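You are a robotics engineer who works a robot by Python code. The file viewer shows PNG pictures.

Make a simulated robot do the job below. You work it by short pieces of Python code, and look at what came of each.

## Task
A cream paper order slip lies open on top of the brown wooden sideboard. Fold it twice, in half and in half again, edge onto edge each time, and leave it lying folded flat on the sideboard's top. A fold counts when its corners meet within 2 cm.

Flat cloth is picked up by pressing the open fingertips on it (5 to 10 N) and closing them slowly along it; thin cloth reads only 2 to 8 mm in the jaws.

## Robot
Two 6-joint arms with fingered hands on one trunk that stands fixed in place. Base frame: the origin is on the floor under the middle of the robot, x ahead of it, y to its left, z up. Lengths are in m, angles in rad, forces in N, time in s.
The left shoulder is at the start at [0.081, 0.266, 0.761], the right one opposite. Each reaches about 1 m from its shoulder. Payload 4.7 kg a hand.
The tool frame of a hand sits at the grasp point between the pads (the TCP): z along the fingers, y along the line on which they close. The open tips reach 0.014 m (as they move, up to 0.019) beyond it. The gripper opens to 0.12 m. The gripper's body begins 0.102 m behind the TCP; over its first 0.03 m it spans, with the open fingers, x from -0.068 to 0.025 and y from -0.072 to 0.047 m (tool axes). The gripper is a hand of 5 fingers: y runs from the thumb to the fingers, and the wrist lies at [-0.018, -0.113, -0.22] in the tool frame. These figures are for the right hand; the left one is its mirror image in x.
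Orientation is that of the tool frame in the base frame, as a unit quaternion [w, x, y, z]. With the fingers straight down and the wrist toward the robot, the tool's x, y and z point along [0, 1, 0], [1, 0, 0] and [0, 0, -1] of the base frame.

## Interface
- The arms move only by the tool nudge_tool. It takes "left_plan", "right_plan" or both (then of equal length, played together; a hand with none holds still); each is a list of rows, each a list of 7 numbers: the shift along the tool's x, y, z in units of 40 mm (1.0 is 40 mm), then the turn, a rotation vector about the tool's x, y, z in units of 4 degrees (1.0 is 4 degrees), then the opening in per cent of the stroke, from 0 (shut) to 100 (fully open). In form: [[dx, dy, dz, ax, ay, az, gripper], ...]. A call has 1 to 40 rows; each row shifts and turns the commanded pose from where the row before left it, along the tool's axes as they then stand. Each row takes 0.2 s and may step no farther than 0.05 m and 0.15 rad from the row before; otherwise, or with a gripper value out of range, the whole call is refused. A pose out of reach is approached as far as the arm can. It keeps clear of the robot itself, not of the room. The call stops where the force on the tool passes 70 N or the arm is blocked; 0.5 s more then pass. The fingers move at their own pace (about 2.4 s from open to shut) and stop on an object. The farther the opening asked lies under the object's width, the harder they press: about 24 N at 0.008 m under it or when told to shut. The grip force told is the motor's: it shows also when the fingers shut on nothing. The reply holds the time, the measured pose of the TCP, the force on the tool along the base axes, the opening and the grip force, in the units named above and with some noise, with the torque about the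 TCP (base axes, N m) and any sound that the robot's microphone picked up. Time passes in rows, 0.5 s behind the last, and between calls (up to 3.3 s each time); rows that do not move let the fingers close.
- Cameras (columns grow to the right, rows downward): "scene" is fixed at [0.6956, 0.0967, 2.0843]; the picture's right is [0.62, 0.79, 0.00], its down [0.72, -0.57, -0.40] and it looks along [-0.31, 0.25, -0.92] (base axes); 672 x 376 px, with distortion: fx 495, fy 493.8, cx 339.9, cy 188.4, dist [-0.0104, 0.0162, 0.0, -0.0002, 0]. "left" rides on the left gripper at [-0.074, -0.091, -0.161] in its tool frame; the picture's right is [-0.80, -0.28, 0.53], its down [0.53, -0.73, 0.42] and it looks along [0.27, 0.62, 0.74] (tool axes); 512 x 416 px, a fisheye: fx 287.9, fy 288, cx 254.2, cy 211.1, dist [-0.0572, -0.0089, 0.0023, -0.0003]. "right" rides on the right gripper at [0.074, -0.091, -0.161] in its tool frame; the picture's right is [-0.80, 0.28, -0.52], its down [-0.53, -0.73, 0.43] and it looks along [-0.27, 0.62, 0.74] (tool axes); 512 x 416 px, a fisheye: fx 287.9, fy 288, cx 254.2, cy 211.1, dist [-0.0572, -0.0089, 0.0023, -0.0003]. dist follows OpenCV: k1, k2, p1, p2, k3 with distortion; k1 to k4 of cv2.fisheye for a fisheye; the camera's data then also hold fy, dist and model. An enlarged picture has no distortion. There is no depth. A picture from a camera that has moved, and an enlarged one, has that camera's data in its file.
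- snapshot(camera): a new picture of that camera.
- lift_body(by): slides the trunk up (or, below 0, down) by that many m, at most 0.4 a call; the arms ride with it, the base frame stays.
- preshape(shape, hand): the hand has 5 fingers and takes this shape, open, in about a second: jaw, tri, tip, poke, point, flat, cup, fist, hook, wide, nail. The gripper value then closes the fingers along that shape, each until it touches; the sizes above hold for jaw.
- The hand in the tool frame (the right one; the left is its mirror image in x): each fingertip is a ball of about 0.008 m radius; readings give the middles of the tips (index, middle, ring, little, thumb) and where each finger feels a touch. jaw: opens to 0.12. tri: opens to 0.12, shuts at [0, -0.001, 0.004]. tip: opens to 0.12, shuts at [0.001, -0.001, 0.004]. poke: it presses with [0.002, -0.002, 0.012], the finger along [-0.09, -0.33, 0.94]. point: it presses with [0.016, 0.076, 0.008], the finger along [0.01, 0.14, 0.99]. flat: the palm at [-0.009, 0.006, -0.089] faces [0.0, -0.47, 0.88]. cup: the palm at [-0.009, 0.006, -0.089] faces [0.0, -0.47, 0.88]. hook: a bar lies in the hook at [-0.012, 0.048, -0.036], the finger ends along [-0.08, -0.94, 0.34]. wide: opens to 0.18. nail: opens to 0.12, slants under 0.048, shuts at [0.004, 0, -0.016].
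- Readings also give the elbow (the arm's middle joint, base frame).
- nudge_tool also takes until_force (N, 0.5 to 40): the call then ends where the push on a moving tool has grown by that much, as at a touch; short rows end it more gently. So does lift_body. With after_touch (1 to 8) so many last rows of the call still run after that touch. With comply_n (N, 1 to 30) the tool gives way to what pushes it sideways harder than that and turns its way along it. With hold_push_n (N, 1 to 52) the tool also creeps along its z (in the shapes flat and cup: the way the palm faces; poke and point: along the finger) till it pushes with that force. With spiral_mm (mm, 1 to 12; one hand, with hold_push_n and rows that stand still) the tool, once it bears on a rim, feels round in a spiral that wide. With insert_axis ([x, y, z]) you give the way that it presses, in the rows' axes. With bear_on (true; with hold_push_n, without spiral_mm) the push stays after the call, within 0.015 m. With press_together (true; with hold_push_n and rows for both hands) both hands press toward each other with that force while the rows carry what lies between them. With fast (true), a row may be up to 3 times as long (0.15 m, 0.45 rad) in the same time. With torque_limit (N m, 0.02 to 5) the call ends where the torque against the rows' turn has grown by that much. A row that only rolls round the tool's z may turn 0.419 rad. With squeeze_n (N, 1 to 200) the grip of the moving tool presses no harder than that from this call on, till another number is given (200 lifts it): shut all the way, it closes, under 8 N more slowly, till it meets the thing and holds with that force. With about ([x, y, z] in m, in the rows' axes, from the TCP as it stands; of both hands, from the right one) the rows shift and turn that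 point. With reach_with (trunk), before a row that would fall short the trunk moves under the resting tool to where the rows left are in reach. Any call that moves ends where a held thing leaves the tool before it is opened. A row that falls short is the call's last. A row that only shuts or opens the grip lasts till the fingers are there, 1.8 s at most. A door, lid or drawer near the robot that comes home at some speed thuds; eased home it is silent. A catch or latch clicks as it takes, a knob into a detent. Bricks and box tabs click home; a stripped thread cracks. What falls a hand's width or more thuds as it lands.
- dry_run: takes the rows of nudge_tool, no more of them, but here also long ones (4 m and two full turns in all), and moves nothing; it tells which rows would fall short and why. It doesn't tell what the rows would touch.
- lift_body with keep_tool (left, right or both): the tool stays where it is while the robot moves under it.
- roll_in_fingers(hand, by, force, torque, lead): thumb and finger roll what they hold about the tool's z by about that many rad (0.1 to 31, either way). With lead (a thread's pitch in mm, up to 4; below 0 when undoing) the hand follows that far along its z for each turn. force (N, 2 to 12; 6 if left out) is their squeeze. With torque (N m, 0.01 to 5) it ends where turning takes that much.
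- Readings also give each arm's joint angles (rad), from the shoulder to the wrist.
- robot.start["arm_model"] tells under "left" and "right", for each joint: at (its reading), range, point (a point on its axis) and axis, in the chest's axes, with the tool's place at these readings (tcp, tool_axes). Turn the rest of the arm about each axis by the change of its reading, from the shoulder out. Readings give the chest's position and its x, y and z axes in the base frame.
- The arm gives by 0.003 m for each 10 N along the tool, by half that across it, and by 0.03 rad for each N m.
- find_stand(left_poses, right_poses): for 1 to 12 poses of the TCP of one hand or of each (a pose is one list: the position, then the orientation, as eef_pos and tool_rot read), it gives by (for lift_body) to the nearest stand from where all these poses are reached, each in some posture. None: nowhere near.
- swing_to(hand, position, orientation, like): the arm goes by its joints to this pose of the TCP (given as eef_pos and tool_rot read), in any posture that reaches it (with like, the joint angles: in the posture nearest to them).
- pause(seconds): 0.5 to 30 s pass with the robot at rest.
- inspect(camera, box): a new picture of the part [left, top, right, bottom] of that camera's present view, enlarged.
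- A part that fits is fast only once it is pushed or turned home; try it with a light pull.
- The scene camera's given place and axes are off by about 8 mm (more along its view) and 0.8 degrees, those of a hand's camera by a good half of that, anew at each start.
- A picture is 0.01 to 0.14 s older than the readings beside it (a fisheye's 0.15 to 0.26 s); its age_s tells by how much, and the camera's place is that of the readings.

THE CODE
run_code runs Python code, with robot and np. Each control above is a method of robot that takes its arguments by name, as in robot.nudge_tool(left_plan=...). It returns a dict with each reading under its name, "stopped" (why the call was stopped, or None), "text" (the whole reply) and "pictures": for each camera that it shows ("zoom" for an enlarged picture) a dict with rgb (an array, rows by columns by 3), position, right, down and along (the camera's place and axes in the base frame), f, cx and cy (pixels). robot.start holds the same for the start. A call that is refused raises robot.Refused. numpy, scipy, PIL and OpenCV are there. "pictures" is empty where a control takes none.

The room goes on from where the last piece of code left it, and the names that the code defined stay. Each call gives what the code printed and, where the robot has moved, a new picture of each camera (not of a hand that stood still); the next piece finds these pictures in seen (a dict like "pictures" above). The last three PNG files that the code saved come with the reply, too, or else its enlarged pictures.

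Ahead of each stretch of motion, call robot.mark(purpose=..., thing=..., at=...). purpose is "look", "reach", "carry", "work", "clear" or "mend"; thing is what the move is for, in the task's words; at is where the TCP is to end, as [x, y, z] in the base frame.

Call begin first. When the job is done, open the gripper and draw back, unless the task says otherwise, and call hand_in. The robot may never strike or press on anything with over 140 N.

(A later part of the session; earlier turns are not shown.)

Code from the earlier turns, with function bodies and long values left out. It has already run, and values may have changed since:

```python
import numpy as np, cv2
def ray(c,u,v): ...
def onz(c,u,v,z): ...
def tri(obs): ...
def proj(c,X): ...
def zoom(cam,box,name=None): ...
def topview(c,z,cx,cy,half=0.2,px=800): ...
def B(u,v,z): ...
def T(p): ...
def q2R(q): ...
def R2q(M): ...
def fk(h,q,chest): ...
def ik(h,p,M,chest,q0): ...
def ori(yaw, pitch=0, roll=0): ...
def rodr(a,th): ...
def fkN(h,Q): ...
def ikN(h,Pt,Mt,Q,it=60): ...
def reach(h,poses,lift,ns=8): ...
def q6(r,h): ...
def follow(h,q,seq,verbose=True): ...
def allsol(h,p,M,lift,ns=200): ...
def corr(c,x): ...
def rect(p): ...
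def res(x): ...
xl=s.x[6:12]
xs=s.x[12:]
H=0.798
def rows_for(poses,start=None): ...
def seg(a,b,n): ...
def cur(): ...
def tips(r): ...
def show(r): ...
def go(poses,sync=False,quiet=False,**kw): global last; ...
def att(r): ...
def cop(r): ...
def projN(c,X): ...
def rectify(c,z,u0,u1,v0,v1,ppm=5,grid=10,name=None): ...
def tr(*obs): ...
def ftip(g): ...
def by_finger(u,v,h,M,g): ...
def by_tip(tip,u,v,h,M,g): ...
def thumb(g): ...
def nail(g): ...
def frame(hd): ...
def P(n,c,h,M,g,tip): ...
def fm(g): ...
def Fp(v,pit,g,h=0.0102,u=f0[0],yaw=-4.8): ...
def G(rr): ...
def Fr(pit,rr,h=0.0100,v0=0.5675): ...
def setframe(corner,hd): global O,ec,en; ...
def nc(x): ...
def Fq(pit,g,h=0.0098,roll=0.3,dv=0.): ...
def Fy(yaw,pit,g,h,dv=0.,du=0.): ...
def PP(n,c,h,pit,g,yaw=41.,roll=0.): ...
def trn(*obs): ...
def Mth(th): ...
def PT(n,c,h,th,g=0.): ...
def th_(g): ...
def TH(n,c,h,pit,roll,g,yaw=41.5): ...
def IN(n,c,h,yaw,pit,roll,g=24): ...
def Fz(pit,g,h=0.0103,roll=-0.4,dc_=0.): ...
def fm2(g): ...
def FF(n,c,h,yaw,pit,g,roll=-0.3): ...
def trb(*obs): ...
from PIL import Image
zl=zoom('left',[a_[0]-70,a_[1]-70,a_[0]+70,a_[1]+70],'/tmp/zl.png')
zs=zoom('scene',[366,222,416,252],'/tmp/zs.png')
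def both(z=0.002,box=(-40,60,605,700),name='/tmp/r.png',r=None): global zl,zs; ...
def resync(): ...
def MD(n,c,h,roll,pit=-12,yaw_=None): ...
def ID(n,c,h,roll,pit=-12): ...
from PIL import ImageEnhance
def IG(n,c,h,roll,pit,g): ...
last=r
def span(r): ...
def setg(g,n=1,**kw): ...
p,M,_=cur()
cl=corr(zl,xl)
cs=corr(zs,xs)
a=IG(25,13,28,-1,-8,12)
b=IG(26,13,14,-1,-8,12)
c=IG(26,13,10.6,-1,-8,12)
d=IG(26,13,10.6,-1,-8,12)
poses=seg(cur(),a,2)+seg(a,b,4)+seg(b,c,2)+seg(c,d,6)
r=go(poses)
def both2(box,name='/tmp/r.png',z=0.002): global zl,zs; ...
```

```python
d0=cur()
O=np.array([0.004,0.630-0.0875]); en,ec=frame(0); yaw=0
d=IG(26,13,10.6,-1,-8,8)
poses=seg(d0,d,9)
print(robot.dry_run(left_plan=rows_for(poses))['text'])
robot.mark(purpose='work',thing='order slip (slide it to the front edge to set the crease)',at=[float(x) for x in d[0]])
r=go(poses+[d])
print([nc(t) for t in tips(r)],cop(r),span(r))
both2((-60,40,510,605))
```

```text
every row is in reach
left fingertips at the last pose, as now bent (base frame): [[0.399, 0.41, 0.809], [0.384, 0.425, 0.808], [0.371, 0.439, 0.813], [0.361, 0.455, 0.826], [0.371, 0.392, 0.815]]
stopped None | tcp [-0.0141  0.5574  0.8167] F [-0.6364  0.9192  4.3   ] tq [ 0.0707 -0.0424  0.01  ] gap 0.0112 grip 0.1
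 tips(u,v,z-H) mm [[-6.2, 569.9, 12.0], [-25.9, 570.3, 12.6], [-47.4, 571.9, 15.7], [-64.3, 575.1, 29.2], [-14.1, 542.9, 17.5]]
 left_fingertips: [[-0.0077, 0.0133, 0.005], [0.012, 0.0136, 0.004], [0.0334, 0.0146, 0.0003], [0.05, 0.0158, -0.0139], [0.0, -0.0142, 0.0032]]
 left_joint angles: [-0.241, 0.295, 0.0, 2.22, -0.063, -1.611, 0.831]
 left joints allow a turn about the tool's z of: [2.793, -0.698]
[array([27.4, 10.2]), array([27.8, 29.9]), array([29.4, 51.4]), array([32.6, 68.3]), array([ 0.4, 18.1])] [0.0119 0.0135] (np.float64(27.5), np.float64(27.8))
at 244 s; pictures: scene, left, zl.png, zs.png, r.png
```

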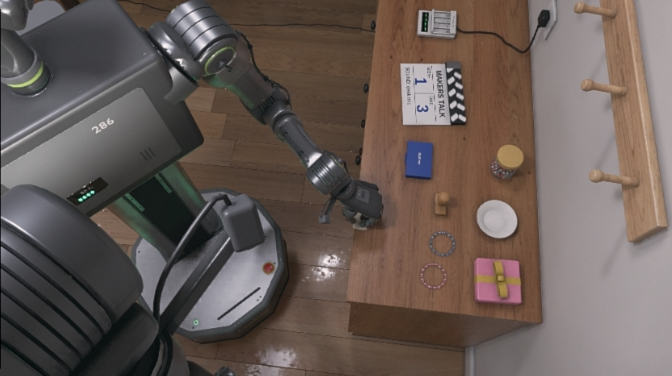

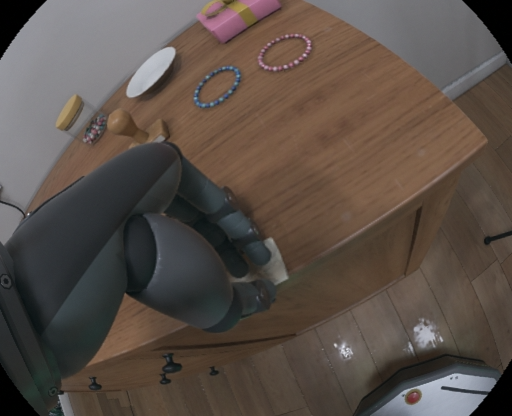

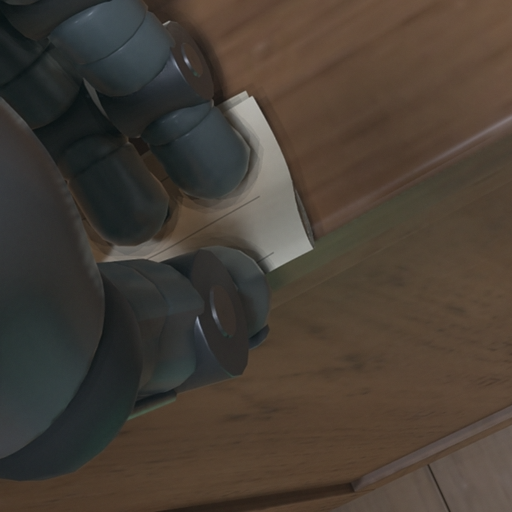

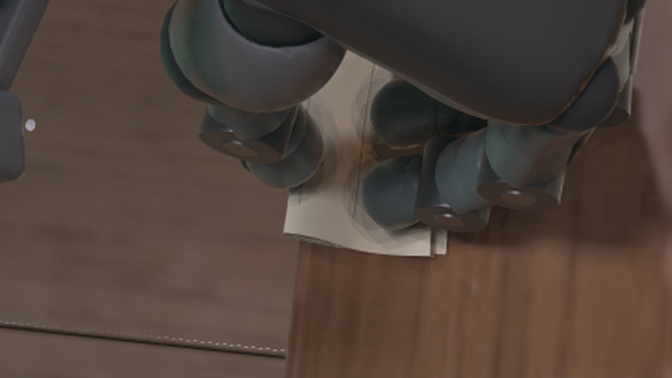

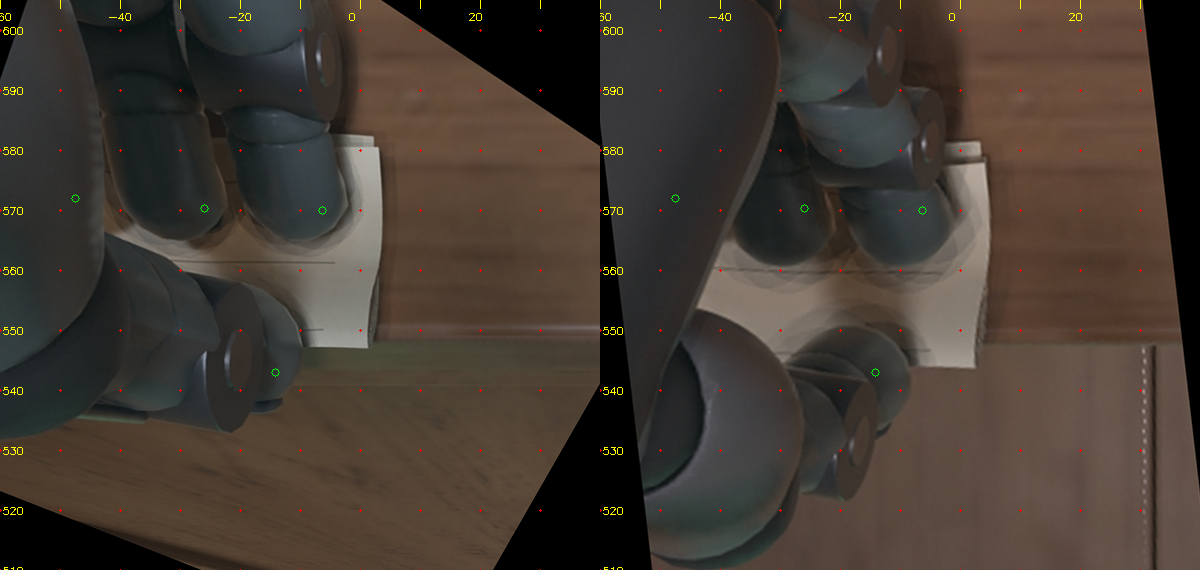

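```python
yaw=-1.5
e=IG(22.3,13,10.4,-1,9,8)
poses=seg(cur(),e,5)+[e]
print(robot.dry_run(left_plan=rows_for(poses+seg(e,IG(20,13,10.4,-1,23,8),4)))['text'])
robot.mark(purpose='work',thing='order slip (set the second crease over the front edge)',at=[float(x) for x in IG(20,13,10.4,-1,23,8)[0]])
r=go(poses,squeeze_n=1)
print([nc(t) for t in tips(r)],cop(r),span(r))
both2((-60,40,510,605))
```

```text
every row is in reach
left fingertips at the last pose, as now bent (base frame): [[0.392, 0.404, 0.809], [0.378, 0.418, 0.81], [0.363, 0.431, 0.813], [0.348, 0.44, 0.827], [0.37, 0.39, 0.8]]
stopped None | tcp [-0.0148  0.5508  0.8122] F [ 0.0707 -0.2121  5.4   ] tq [0.0212 0.0636 0.01  ] gap 0.0082 grip 0.1
 tips(u,v,z-H) mm [[-7.6, 565.5, 11.7], [-28.0, 565.5, 11.7], [-48.5, 564.7, 15.7], [-65.3, 563.5, 29.6], [-14.0, 538.7, 7.9]]
 left_fingertips: [[-0.0075, 0.014, 0.0048], [0.0129, 0.0144, 0.0046], [0.0334, 0.0146, 0.0003], [0.05, 0.0158, -0.0139], [-0.0006, -0.013, 0.0044]]
 left_joint angles: [-0.377, 0.054, 0.0, 2.225, -0.45, -1.248, 0.749]
 left joints allow a turn about the tool's z of: [2.967, -1.222]
[array([23. , 11.6]), array([23., 32.]), array([22.2, 52.5]), array([21. , 69.3]), array([-3.8, 18. ])] [-0.012   0.0045] (np.float64(27.0), np.float64(27.4))
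at 246 s; pictures: scene, left, zl.png, zs.png, r.png
```

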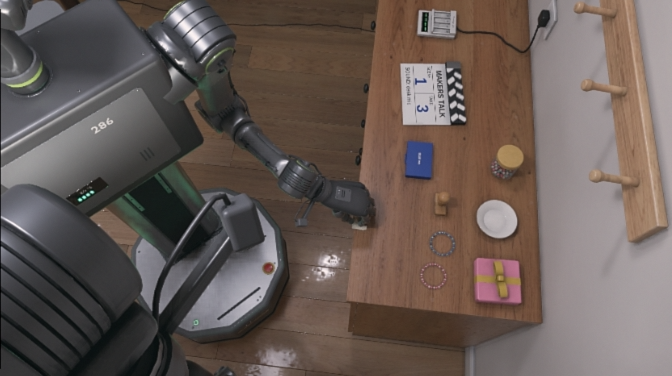

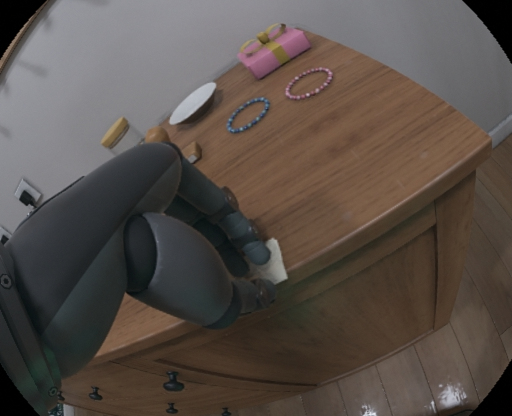

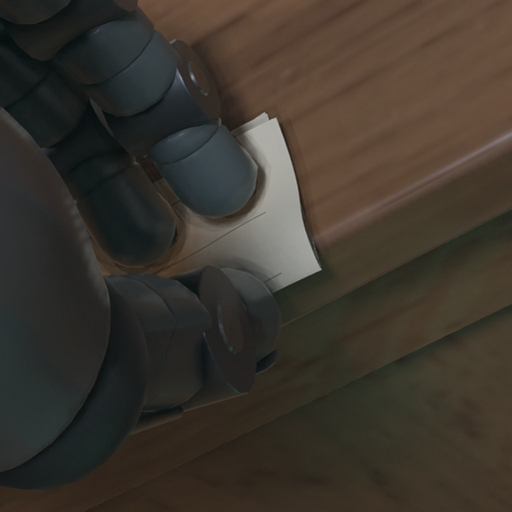

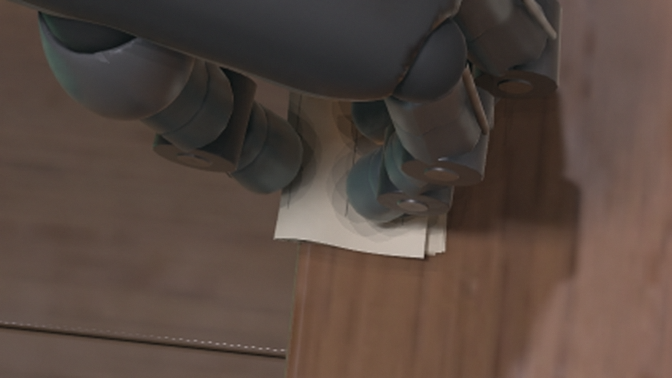

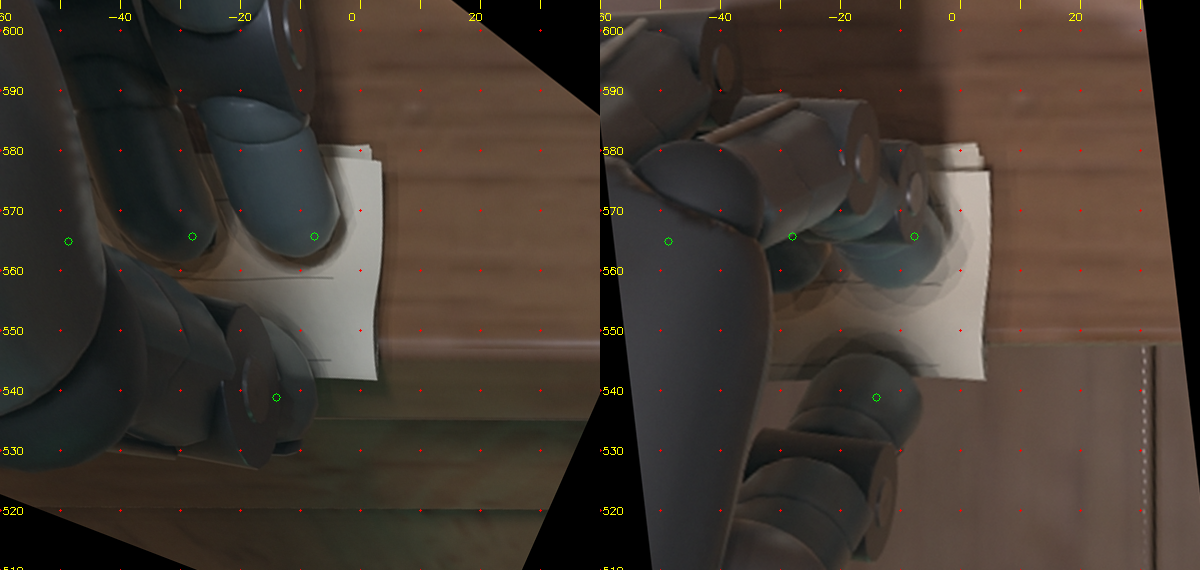

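```python
f=IG(20.6,13,10.4,-1,23,8)
r=go(seg(cur(),f,5)+[f])
print([nc(t) for t in tips(r)],cop(r),span(r))
both2((-60,40,510,605))
```

```text
stopped None | tcp [-0.0146  0.5499  0.8102] F [-0.9899 -2.687   7.    ] tq [-0.0283 -0.0141  0.02  ] gap 0.0091 grip 0.2
 tips(u,v,z-H) mm [[-8.2, 562.8, 12.3], [-27.7, 563.9, 12.1], [-47.3, 556.9, 14.1], [-64.8, 552.4, 27.9], [-14.3, 538.4, 4.6]]
 left_fingertips: [[-0.0066, 0.0118, 0.0049], [0.0129, 0.0131, 0.0054], [0.0325, 0.0078, 0.0006], [0.0499, 0.0093, -0.014], [0.0, -0.0136, 0.0026]]
 left_joint angles: [-0.478, -0.091, 0.0, 2.143, -0.754, -0.867, 0.859]
 left joints allow a turn about the tool's z of: [2.967, 0.0]
[array([20.3, 12.2]), array([21.4, 31.7]), array([14.4, 51.3]), array([ 9.9, 68.8]), array([-4.1, 18.3])] [0.004  0.0013] (np.float64(25.4), np.float64(26.7))
at 247 s; pictures: scene, left, zl.png, zs.png, r.png
```

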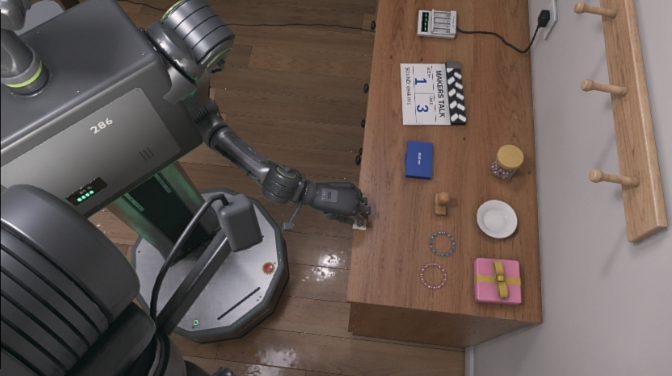

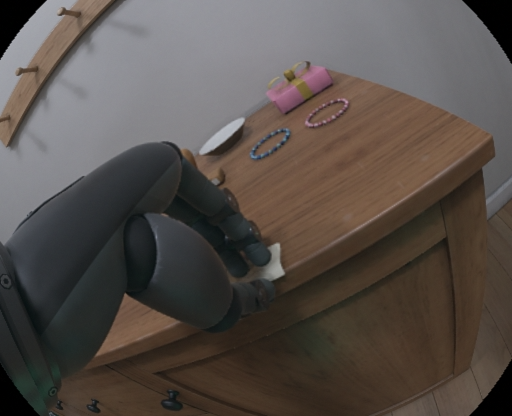

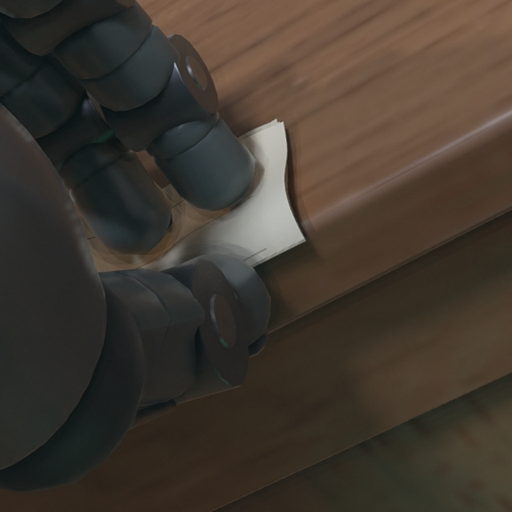

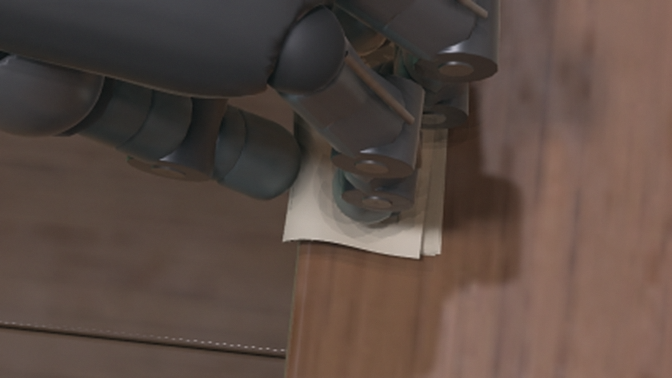

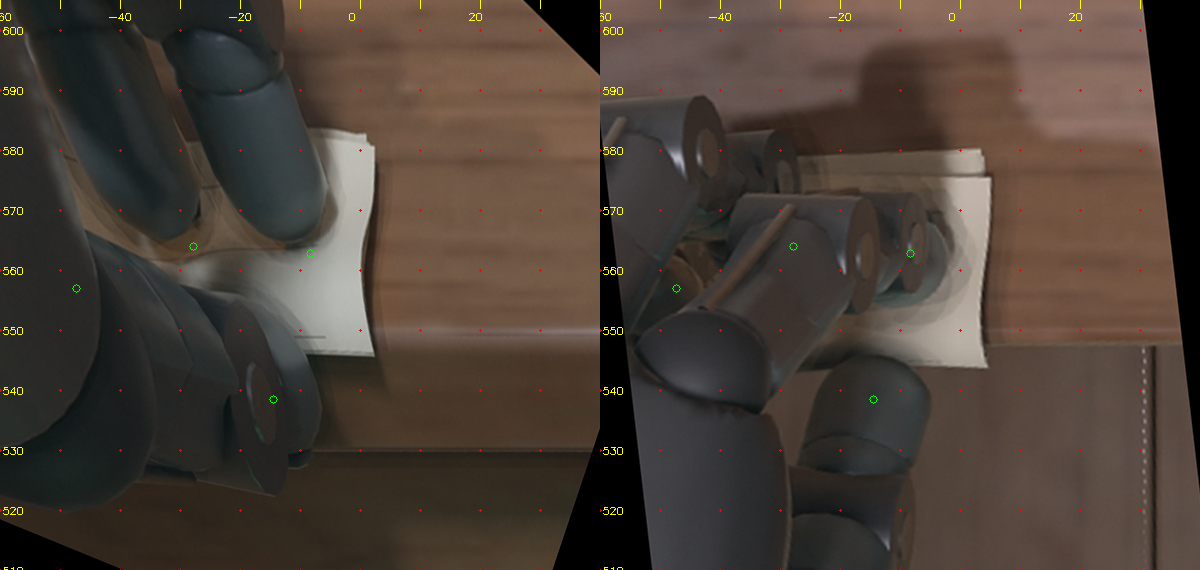

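```python
z2=zoom('left',[255,235,300,290],'/tmp/b.png')
z3=zoom('scene',[349,220,371,234],'/tmp/a.png')
```

```text
at 247 s; pictures: b.png, a.png
```

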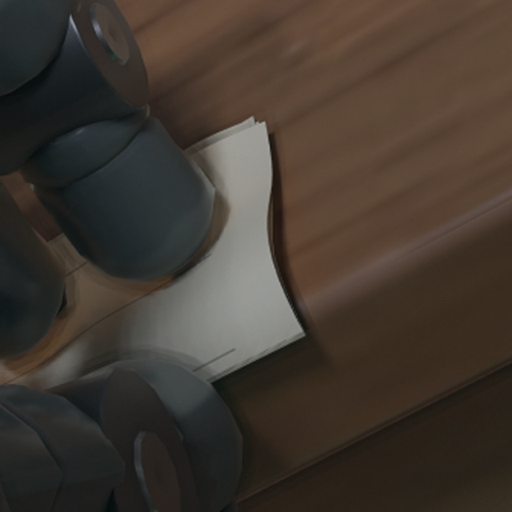

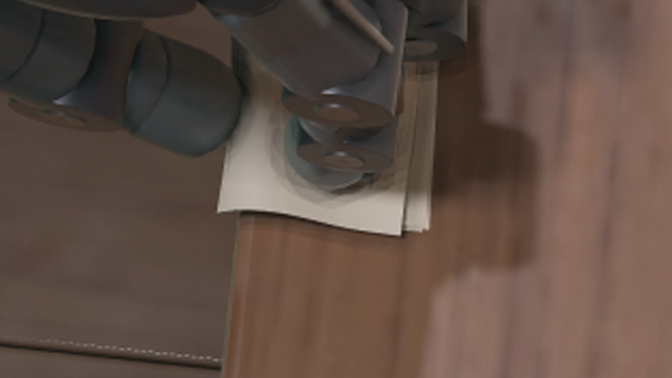

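```python
cl=corr(z2,xl); cs=corr(z3,xs)
def dens(p,n=30):
    p=np.array(p,float); return np.vstack([np.linspace(p[i],p[i+1],n) for i in range(len(p)-1)])
print(trb((cl,305,335),(cs,218,212)),trb((cl,266,122),(cs,401,236)),trb((cl,253,117),(cs,429,230)))
S=dens([(218,212),(240,210),(265,211),(290,216),(320,222),(350,229),(380,234),(401,236)])
for q in [(305,335),(294,310),(283,283),(273,255),(268,230),(270,205),(273,180),(271,150),(266,122)]:
    res=[trb((cl,*q),(cs,*s)) for s in S[::3]]
    es=[tri([(cl,*q),(cs,*s)])[1][0] for s in S[::3]]
    i=int(np.argmin(es)); print(q,res[i],S[::3][i].round())
print(last['text'])
```

```text
(array([  4. , 544. ,   3.3]), np.float64(1.0)) (array([  5.1, 575.6,   5.1]), np.float64(1.1)) (array([  2.8, 580.3,   3.2]), np.float64(1.2))
(305, 335) (array([  2.3, 547.7,  -0. ]), np.float64(0.8)) [240. 210.]
(294, 310) (array([  3.3, 547.7,   3.5]), np.float64(0.9)) [240. 210.]
(283, 283) (array([  4.5, 547.8,   7.3]), np.float64(1.0)) [240. 210.]
(273, 255) (array([  5.7, 547.8,  11. ]), np.float64(1.0)) [240. 210.]
(268, 230) (array([  6.9, 547.9,  14. ]), np.float64(0.9)) [240. 210.]
(270, 205) (array([  8.3, 547.9,  16.6]), np.float64(0.4)) [240. 210.]
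(273, 180) (array([ 10.7, 545.5,  21.1]), np.float64(0.0)) [225. 211.]
(271, 150) (array([  8.2, 558.1,  14.8]), np.float64(0.0)) [299. 218.]
(266, 122) (array([  9.1, 560.3,  16.6]), np.float64(0.0)) [312. 220.]
t: 247.2
left_eef_pos: [0.3785, 0.3992, 0.8102]
left_tool_rot: [0.081, 0.367, 0.909, 0.179]
left_ft_force: [-2.6, -1.2, 7.0]
left_ft_torque: [-0.03, 0.01, 0.02]
left_finger_gap: 0.0091
left_grasp_force: 0.2
left_shape: jaw
left_fingertips: [[-0.0066, 0.0118, 0.0049], [0.0129, 0.0131, 0.0054], [0.0325, 0.0078, 0.0006], [0.0499, 0.0093, -0.014], [0.0, -0.0136, 0.0026]]
left_joint angles: [-0.478, -0.091, 0.0, 2.143, -0.754, -0.867, 0.859]
left_elbow: [-0.0947, 0.2188, 0.9623]
right_eef_pos: [0.7011, 0.0281, 1.6533]
right_tool_rot: [0.0, 0.707, 0.707, 0.0]
right_ft_force: [0.3, 0.5, -0.7]
right_ft_torque: [0.0, -0.02, 0.03]
right_finger_gap: 0.1198
right_grasp_force: 0.0
right_shape: jaw
right_fingertips: [[0.0061, 0.0677, 0.0048], [-0.0127, 0.0685, 0.0047], [-0.0328, 0.0693, 0.0002], [-0.0499, 0.0677, -0.0216], [0.0004, -0.0688, 0.0025]]
right_joint angles: [2.147, 0.145, 0.0, 0.576, 0.243, -2.007, 0.447]
right_elbow: [0.4248, -0.1147, 1.6154]
left joints allow a turn about the tool's z of: [2.967, 0.0]
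trunk travel left (down, up): [-0.836, 0.104]
chest position: [0.0031, 0.0018, 1.3587]
chest axes: [[1.0, 0.0, -0.0022], [0.0, 1.0, -0.0005], [0.0022, 0.0005, 1.0]]
at 247 s; pictures: none, as the robot has not moved
```

```python
def onplane(c,px,u0,v0,k):
    p,d=ray(c,*px); p=T(p); d=T(d)
    t=(u0+k*(p[1]-v0)-p[0])/(d[0]-k*d[1]); x=p+t*d; return np.round((x-[0,0,H])*1000,1)
for c_,pts,u0 in ((cl,[(305,335),(294,310),(283,283),(273,255),(268,230),(270,205),(273,180),(271,150),(266,122)],0.0032),(cs,[(218,212),(240,210),(265,211),(290,216),(320,222),(350,229),(380,234),(401,236)],0.0049)):
    print([onplane(c_,q,u0,0.544,0.033).tolist() for q in pts])
```

```text
[[3.2, 543.6, 3.9], [3.3, 545.7, 5.5], [3.3, 548.2, 7.1], [3.4, 551.0, 8.5], [3.5, 554.4, 8.9], [3.7, 559.4, 7.7], [3.9, 564.8, 6.1], [4.1, 570.4, 5.6], [4.2, 575.0, 5.8]]
[[4.9, 544.1, 2.9], [5.0, 547.9, 5.7], [5.2, 552.1, 7.1], [5.3, 556.5, 6.3], [5.5, 561.7, 5.4], [5.7, 566.9, 3.9], [5.8, 572.1, 3.5], [5.9, 575.7, 4.1]]
at 247 s; pictures: none, as the robot has not moved
```

```python
za=zoom('left',[262,255,292,287],None); zb=zoom('scene',[351,222,363,231],None)
A=np.array(ImageEnhance.Brightness(Image.fromarray(za['rgb']).resize((900,900),Image.BICUBIC)).enhance(1.4))
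Image.fromarray(A).save('/tmp/a.png')
Image.fromarray(np.array(ImageEnhance.Brightness(Image.fromarray(zb['rgb'])).enhance(1.4))).save('/tmp/b.png')
```

```text
at 247 s; pictures: a.png, b.png
```

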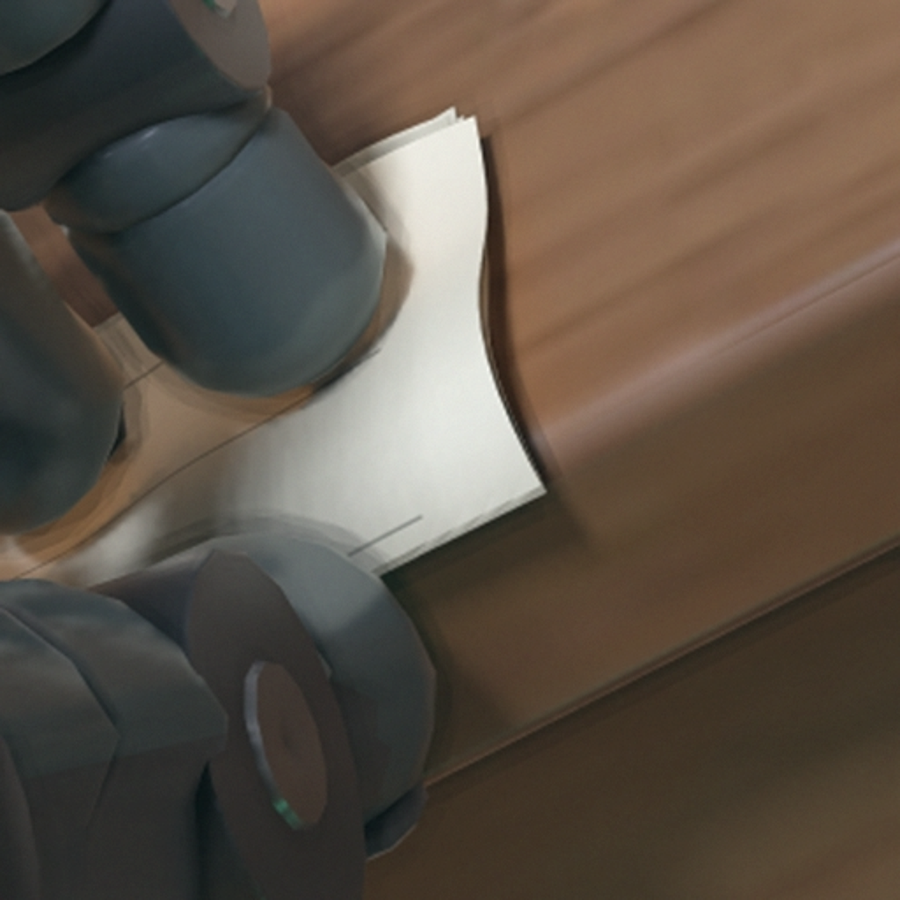

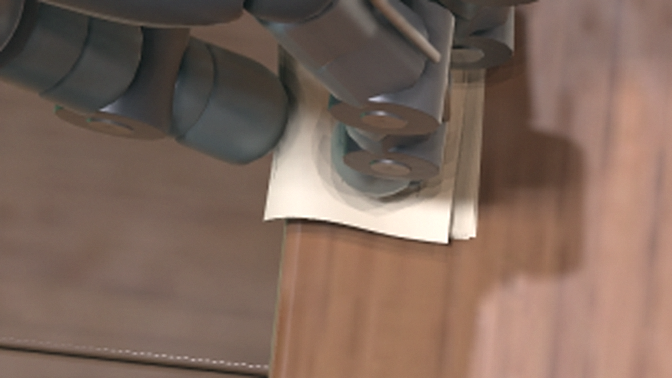

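```python
r=setg(8,3,squeeze_n=3)
print(r['t'],span(r),r['left_finger_gap'],r['left_grasp_force'],r['left_ft_force'],r.get('left_touch'))
r=setg(8,1,squeeze_n=1)
print(r['t'],span(r),r['left_finger_gap'],r['left_grasp_force'],r['left_ft_force'],r.get('left_touch'))
both2((-60,40,510,605))
```

```text
247.8 (np.float64(25.4), np.float64(26.7)) 0.0085 0.6 [-2.4, -0.8, 5.6] None
248.1 (np.float64(25.4), np.float64(26.7)) 0.0085 0.4 [-3.6, -0.3, 6.7] None
at 248 s; pictures: scene, zl.png, zs.png, r.png
```

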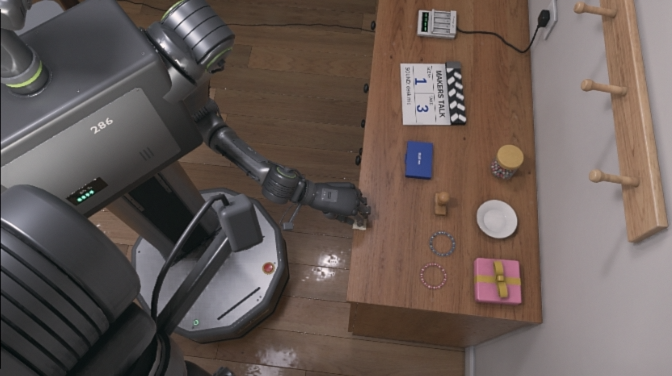

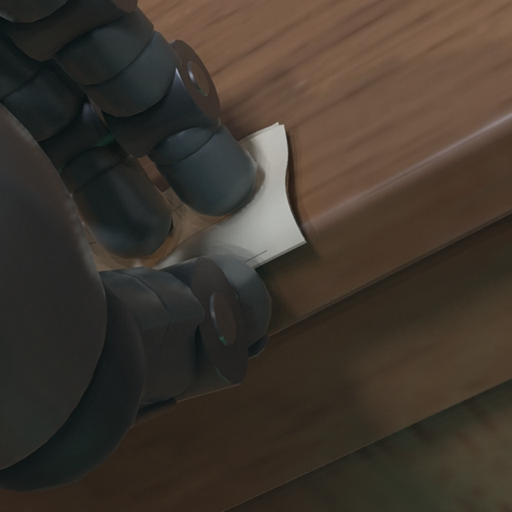

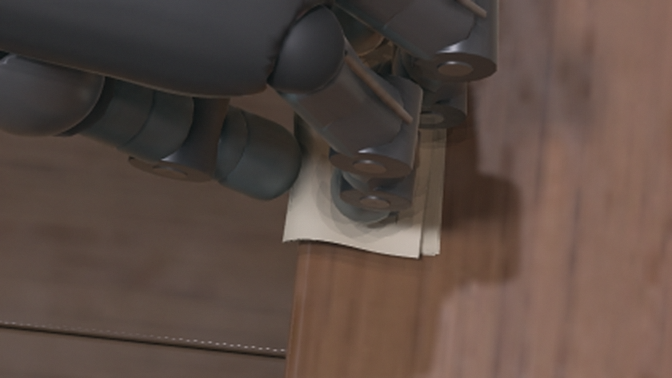

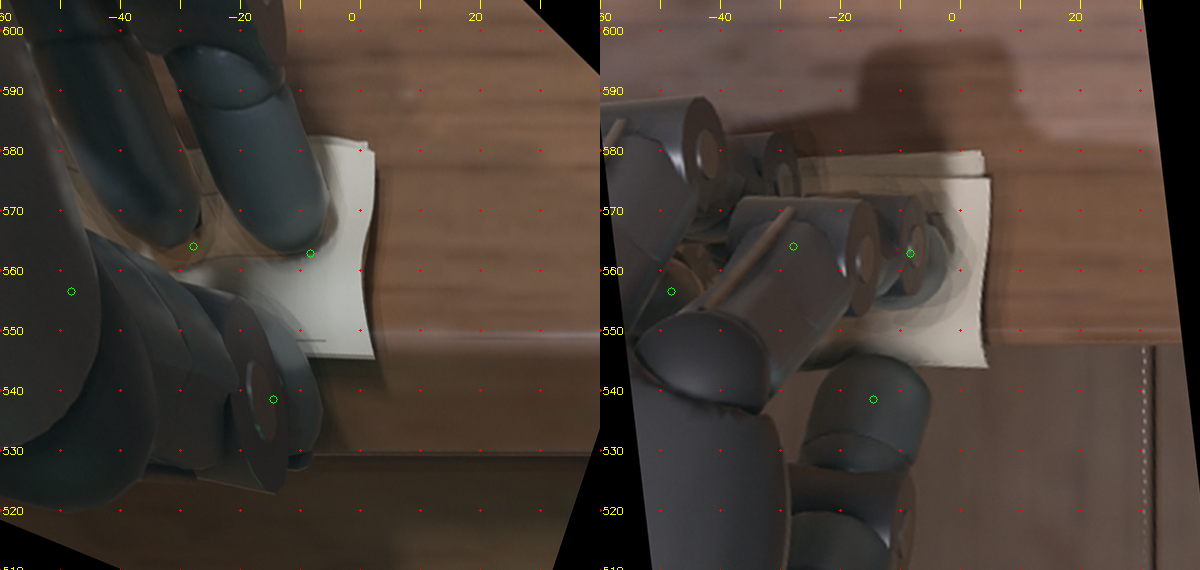

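```python
r=setg(5.5,3,squeeze_n=2.5)
print(r['t'],span(r),r['left_finger_gap'],r['left_grasp_force'],r['left_ft_force'],r.get('left_touch'))
r=setg(5.5,1,squeeze_n=1)
print(r['t'],span(r),r['left_finger_gap'],r['left_grasp_force'],r['left_ft_force'],r.get('left_touch'))
both2((-60,40,510,605))
```

```text
248.9 (np.float64(23.8), np.float64(24.6)) 0.0082 2.1 [-3.0, -1.0, 6.6] None
249.2 (np.float64(23.5), np.float64(25.6)) 0.0078 1.4 [-2.3, -1.3, 5.6] None
at 249 s; pictures: scene, zl.png, zs.png, r.png
```

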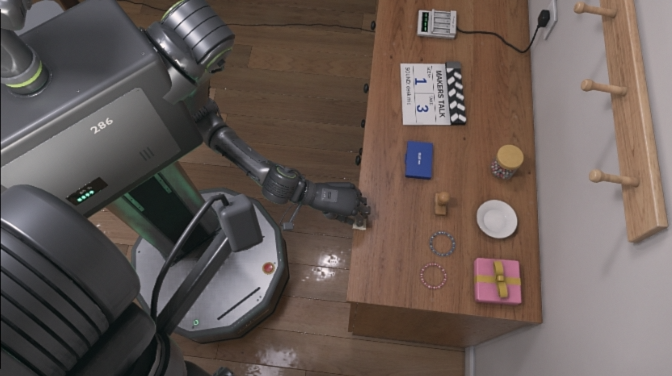

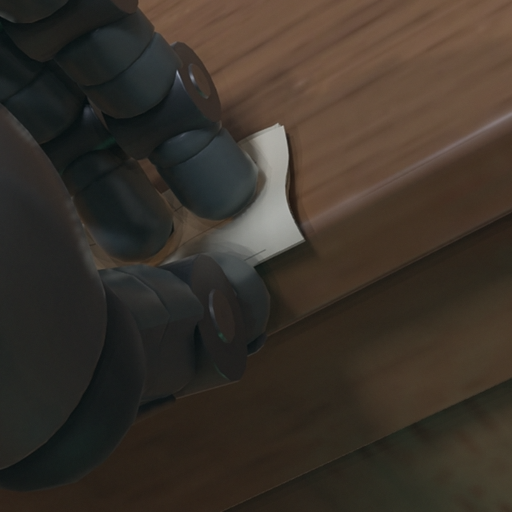

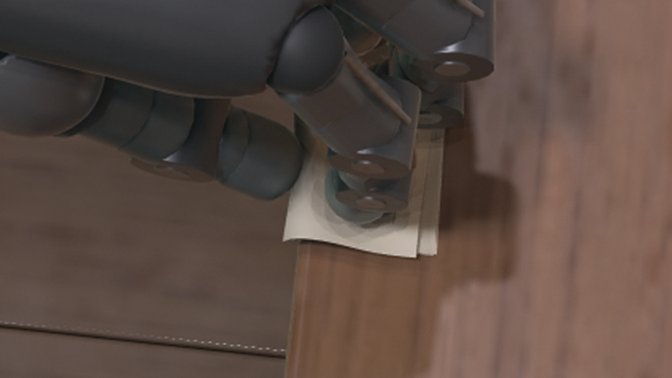

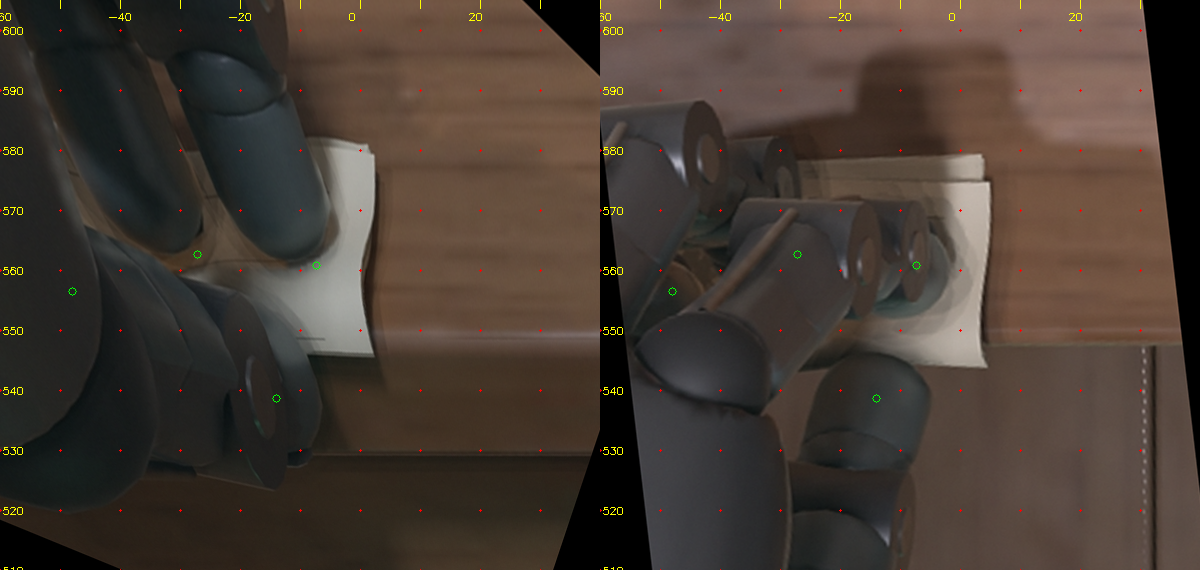

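```python
a=IG(22,13,10.5,-1,12,10); b=IG(26,13,10.6,-1,-9,12)
c=IG(86,8,10.8,-1,-9,12); d=IG(86,8,16,-1,-9,12); e=IG(84,8,34,-1,-9,14); f=IG(66,14,52,0,-9,24)
poses=seg(cur(),a,3)+seg(a,b,5)+seg(b,c,6)+seg(c,d,2)+seg(d,e,3)+seg(e,f,3)
print(robot.dry_run(left_plan=rows_for(poses))['text'])
robot.mark(purpose='carry',thing='order slip (back onto the top)',at=[float(x) for x in c[0]])
r=go(poses[:14],squeeze_n=200)
robot.mark(purpose='clear',thing='order slip',at=[float(x) for x in f[0]])
r=go(poses[14:])
print([nc(t) for t in tips(r)],span(r))
both2((-60,40,570,665))
```

```text
every row is in reach
left fingertips at the last pose, as now bent (base frame): [[0.415, 0.428, 0.853], [0.402, 0.443, 0.852], [0.385, 0.454, 0.857], [0.375, 0.468, 0.872], [0.394, 0.416, 0.858]]
stopped None | tcp [-0.009   0.6151  0.8178] F [-0.4243 -0.9899  1.6   ] tq [-0.      0.0424 -0.01  ] gap 0.0153 grip 0.1
 tips(u,v,z-H) mm [[-2.3, 630.1, 13.4], [-22.8, 630.9, 11.7], [-41.4, 628.6, 16.5], [-59.7, 634.6, 30.1], [-8.8, 598.5, 19.4]]
 left_fingertips: [[-0.007, 0.0156, 0.0041], [0.0135, 0.0172, 0.0052], [0.0321, 0.0147, 0.0004], [0.05, 0.0189, -0.0144], [0.0003, -0.0163, 0.003]]
 left_joint angles: [-0.136, 0.422, 0.0, 2.1, 0.054, -1.621, 0.922]
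 left joints allow a turn about the tool's z of: [2.793, -0.524]
stopped None | tcp [-0.0168  0.5873  0.8598] F [ 0.2121  0.2121 -0.4   ] tq [-0.0141 -0.     -0.01  ] gap 0.0286 grip 0.1
 tips(u,v,z-H) mm [[-8.4, 608.7, 53.7], [-30.9, 609.5, 53.5], [-50.6, 608.8, 58.4], [-69.4, 613.9, 71.3], [-16.1, 563.7, 62.5]]
 left_fingertips: [[-0.0089, 0.0223, 0.0046], [0.0136, 0.0236, 0.0046], [0.0333, 0.0226, -0.0002], [0.052, 0.0261, -0.0138], [-0.0001, -0.0234, 0.0031]]
 left_joint angles: [-0.145, 0.428, 0.0, 2.255, 0.051, -1.777, 0.918]
 left joints allow a turn about the tool's z of: [2.793, -0.349]
[array([66.2, 12.4]), array([67. , 34.9]), array([66.3, 54.6]), array([71.4, 73.4]), array([21.2, 20.1])] (np.float64(45.7), np.float64(47.0))
at 255 s; pictures: scene, left, zl.png, zs.png, r.png
```

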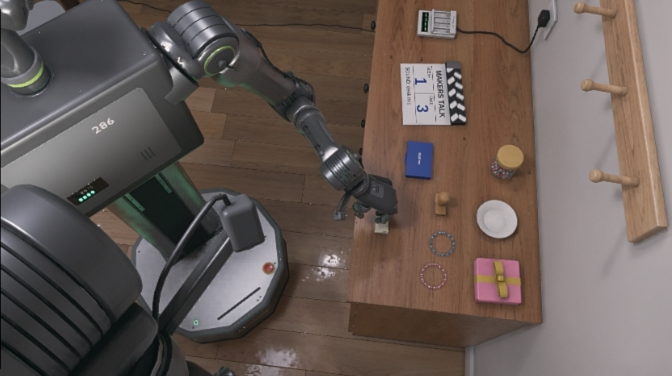

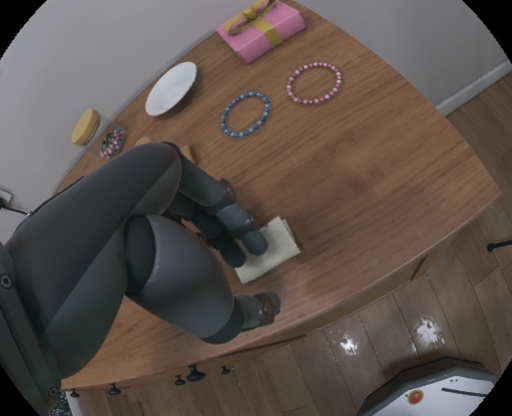

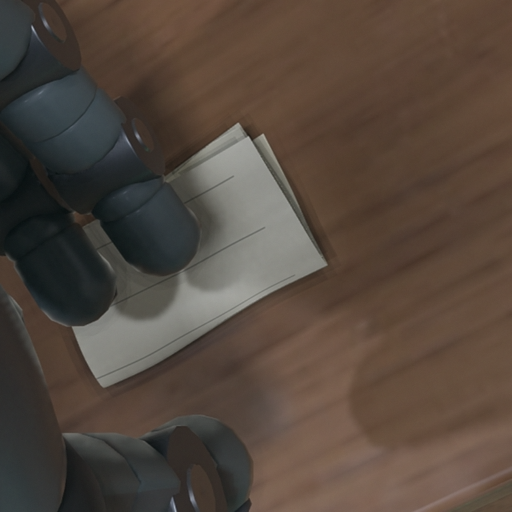

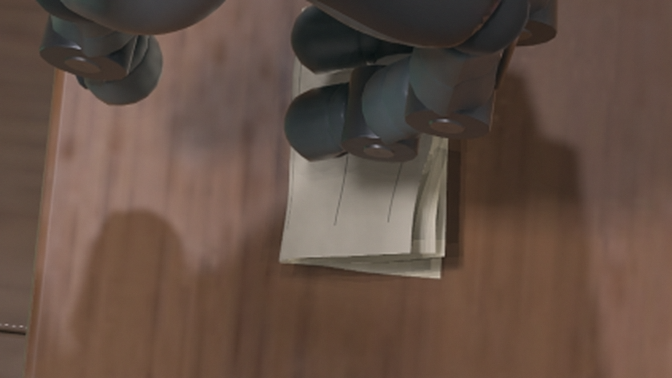

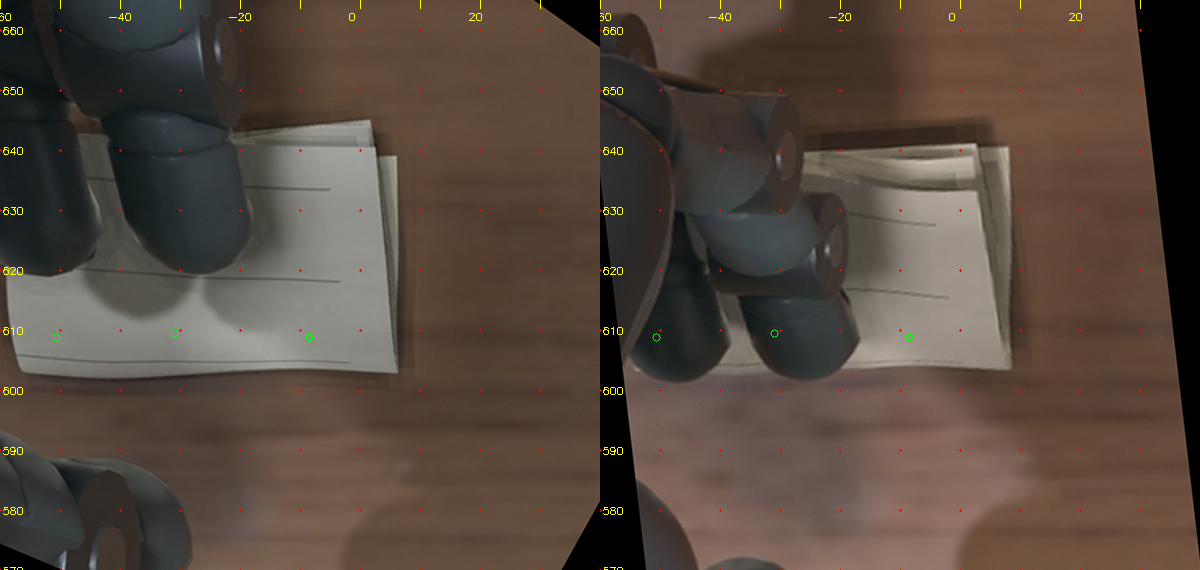

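```python
cl=corr(zl,xl); cs=corr(zs,xs)
O=np.array([0.0075,0.6033]); en,ec=frame(0)
for nm,pa,pb in [('crease',(327,264),(280,262)),('L1',(263,134),(440,278)),('L3',(238,123),(445,257)),('L4',(248,137),(411,253)),('l2',(265,227),(335,225)),('l3',(233,176),(388,222))]:
    x,e_=trb((cl,*pa),(cs,*pb)); print(nm,x,e_,nc(x/1000))
z3=zoom('scene',[372,224,394,239],'/tmp/a.png')
z2=zoom('left',[262,210,312,268],'/tmp/b.png')
```

```text
crease [  6.  604.3  -2.7] 0.9 [1.  1.5]
L1 [  5.5 641.2  -3.4] 0.8 [37.9  2. ]
L3 [  4.1 641.2   8.7] 0.9 [37.9  3.4]
L4 [  6.7 632.9  16.3] 0.8 [29.6  0.8]
l2 [ -0.9 615.5   7.7] 0.8 [12.2  8.4]
l3 [ -0.6 627.2  15. ] 0.9 [23.9  8.1]
at 255 s; pictures: a.png, b.png
```

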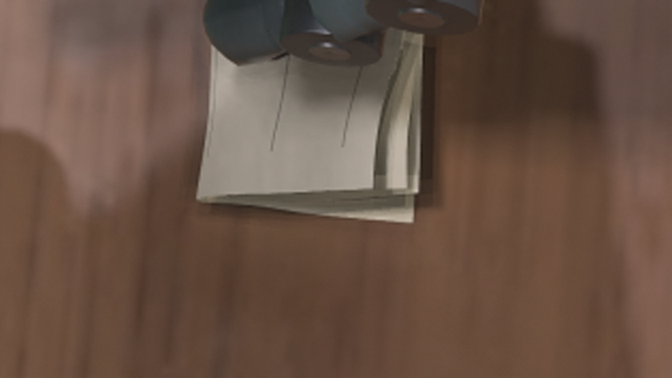

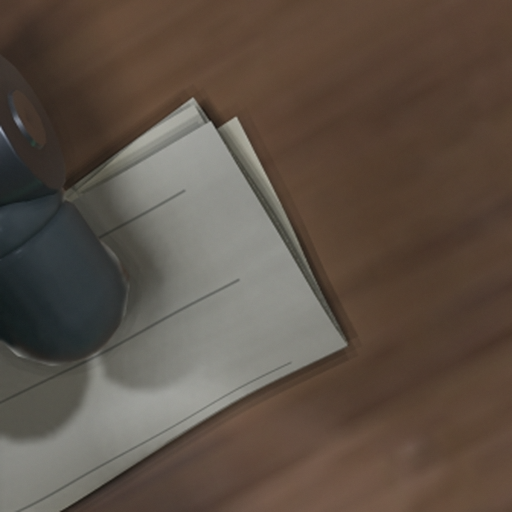

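```python
resync()
O=np.array([0.0075,0.6033]); en,ec=frame(0); yaw=30
a0=ID(4,4.5,40,9,-10); a=ID(6,4,23,9,-10); b=ID(8.5,4,13.5,9,-10); c=ID(8.5,4,9,9,-10)
poses=seg(cur(),a0,6)+seg(a0,a,3)+seg(a,b,3)+seg(b,c,2)
print(robot.dry_run(left_plan=rows_for(poses))['text'])
robot.mark(purpose='work',thing='order slip (press the second crease)',at=[float(x) for x in c[0]])
r=go(poses)
print([nc(t) for t in tips(r)], cop(r))
both2((-60,40,570,665))
```

```text
every row is in reach
left fingertips at the last pose, as now bent (base frame): [[0.433, 0.428, 0.806], [0.428, 0.448, 0.809], [0.424, 0.467, 0.817], [0.426, 0.483, 0.833], [0.386, 0.423, 0.818]]
stopped None | tcp [-0.0129  0.5937  0.8204] F [-0.1414 -0.7071  6.8   ] tq [ 0.1202 -0.1202 -0.02  ] gap 0.0357 grip 0.1
 tips(u,v,z-H) mm [[5.0, 609.9, 13.8], [-11.2, 622.8, 15.5], [-25.9, 632.4, 22.6], [-37.8, 645.1, 38.6], [-27.2, 570.7, 23.2]]
 left_fingertips: [[-0.0079, 0.0241, 0.0034], [0.0127, 0.0268, 0.0043], [0.0311, 0.0265, -0.0001], [0.0501, 0.0287, -0.0141], [0.0003, -0.0268, 0.0039]]
 left_touch: [[-0.0116, 0.0254, 0.0142], -, -, -, -]
 left_joint angles: [-0.164, 0.412, 0.0, 2.142, 0.129, -1.545, 0.328]
 left joints allow a turn about the tool's z of: [2.094, -1.222]
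[array([6.6, 2.5]), array([19.5, 18.7]), array([29.1, 33.4]), array([41.8, 45.3]), array([-32.6,  34.7])] [0.018  0.0191]
at 258 s; pictures: scene, left, zl.png, zs.png, r.png
```

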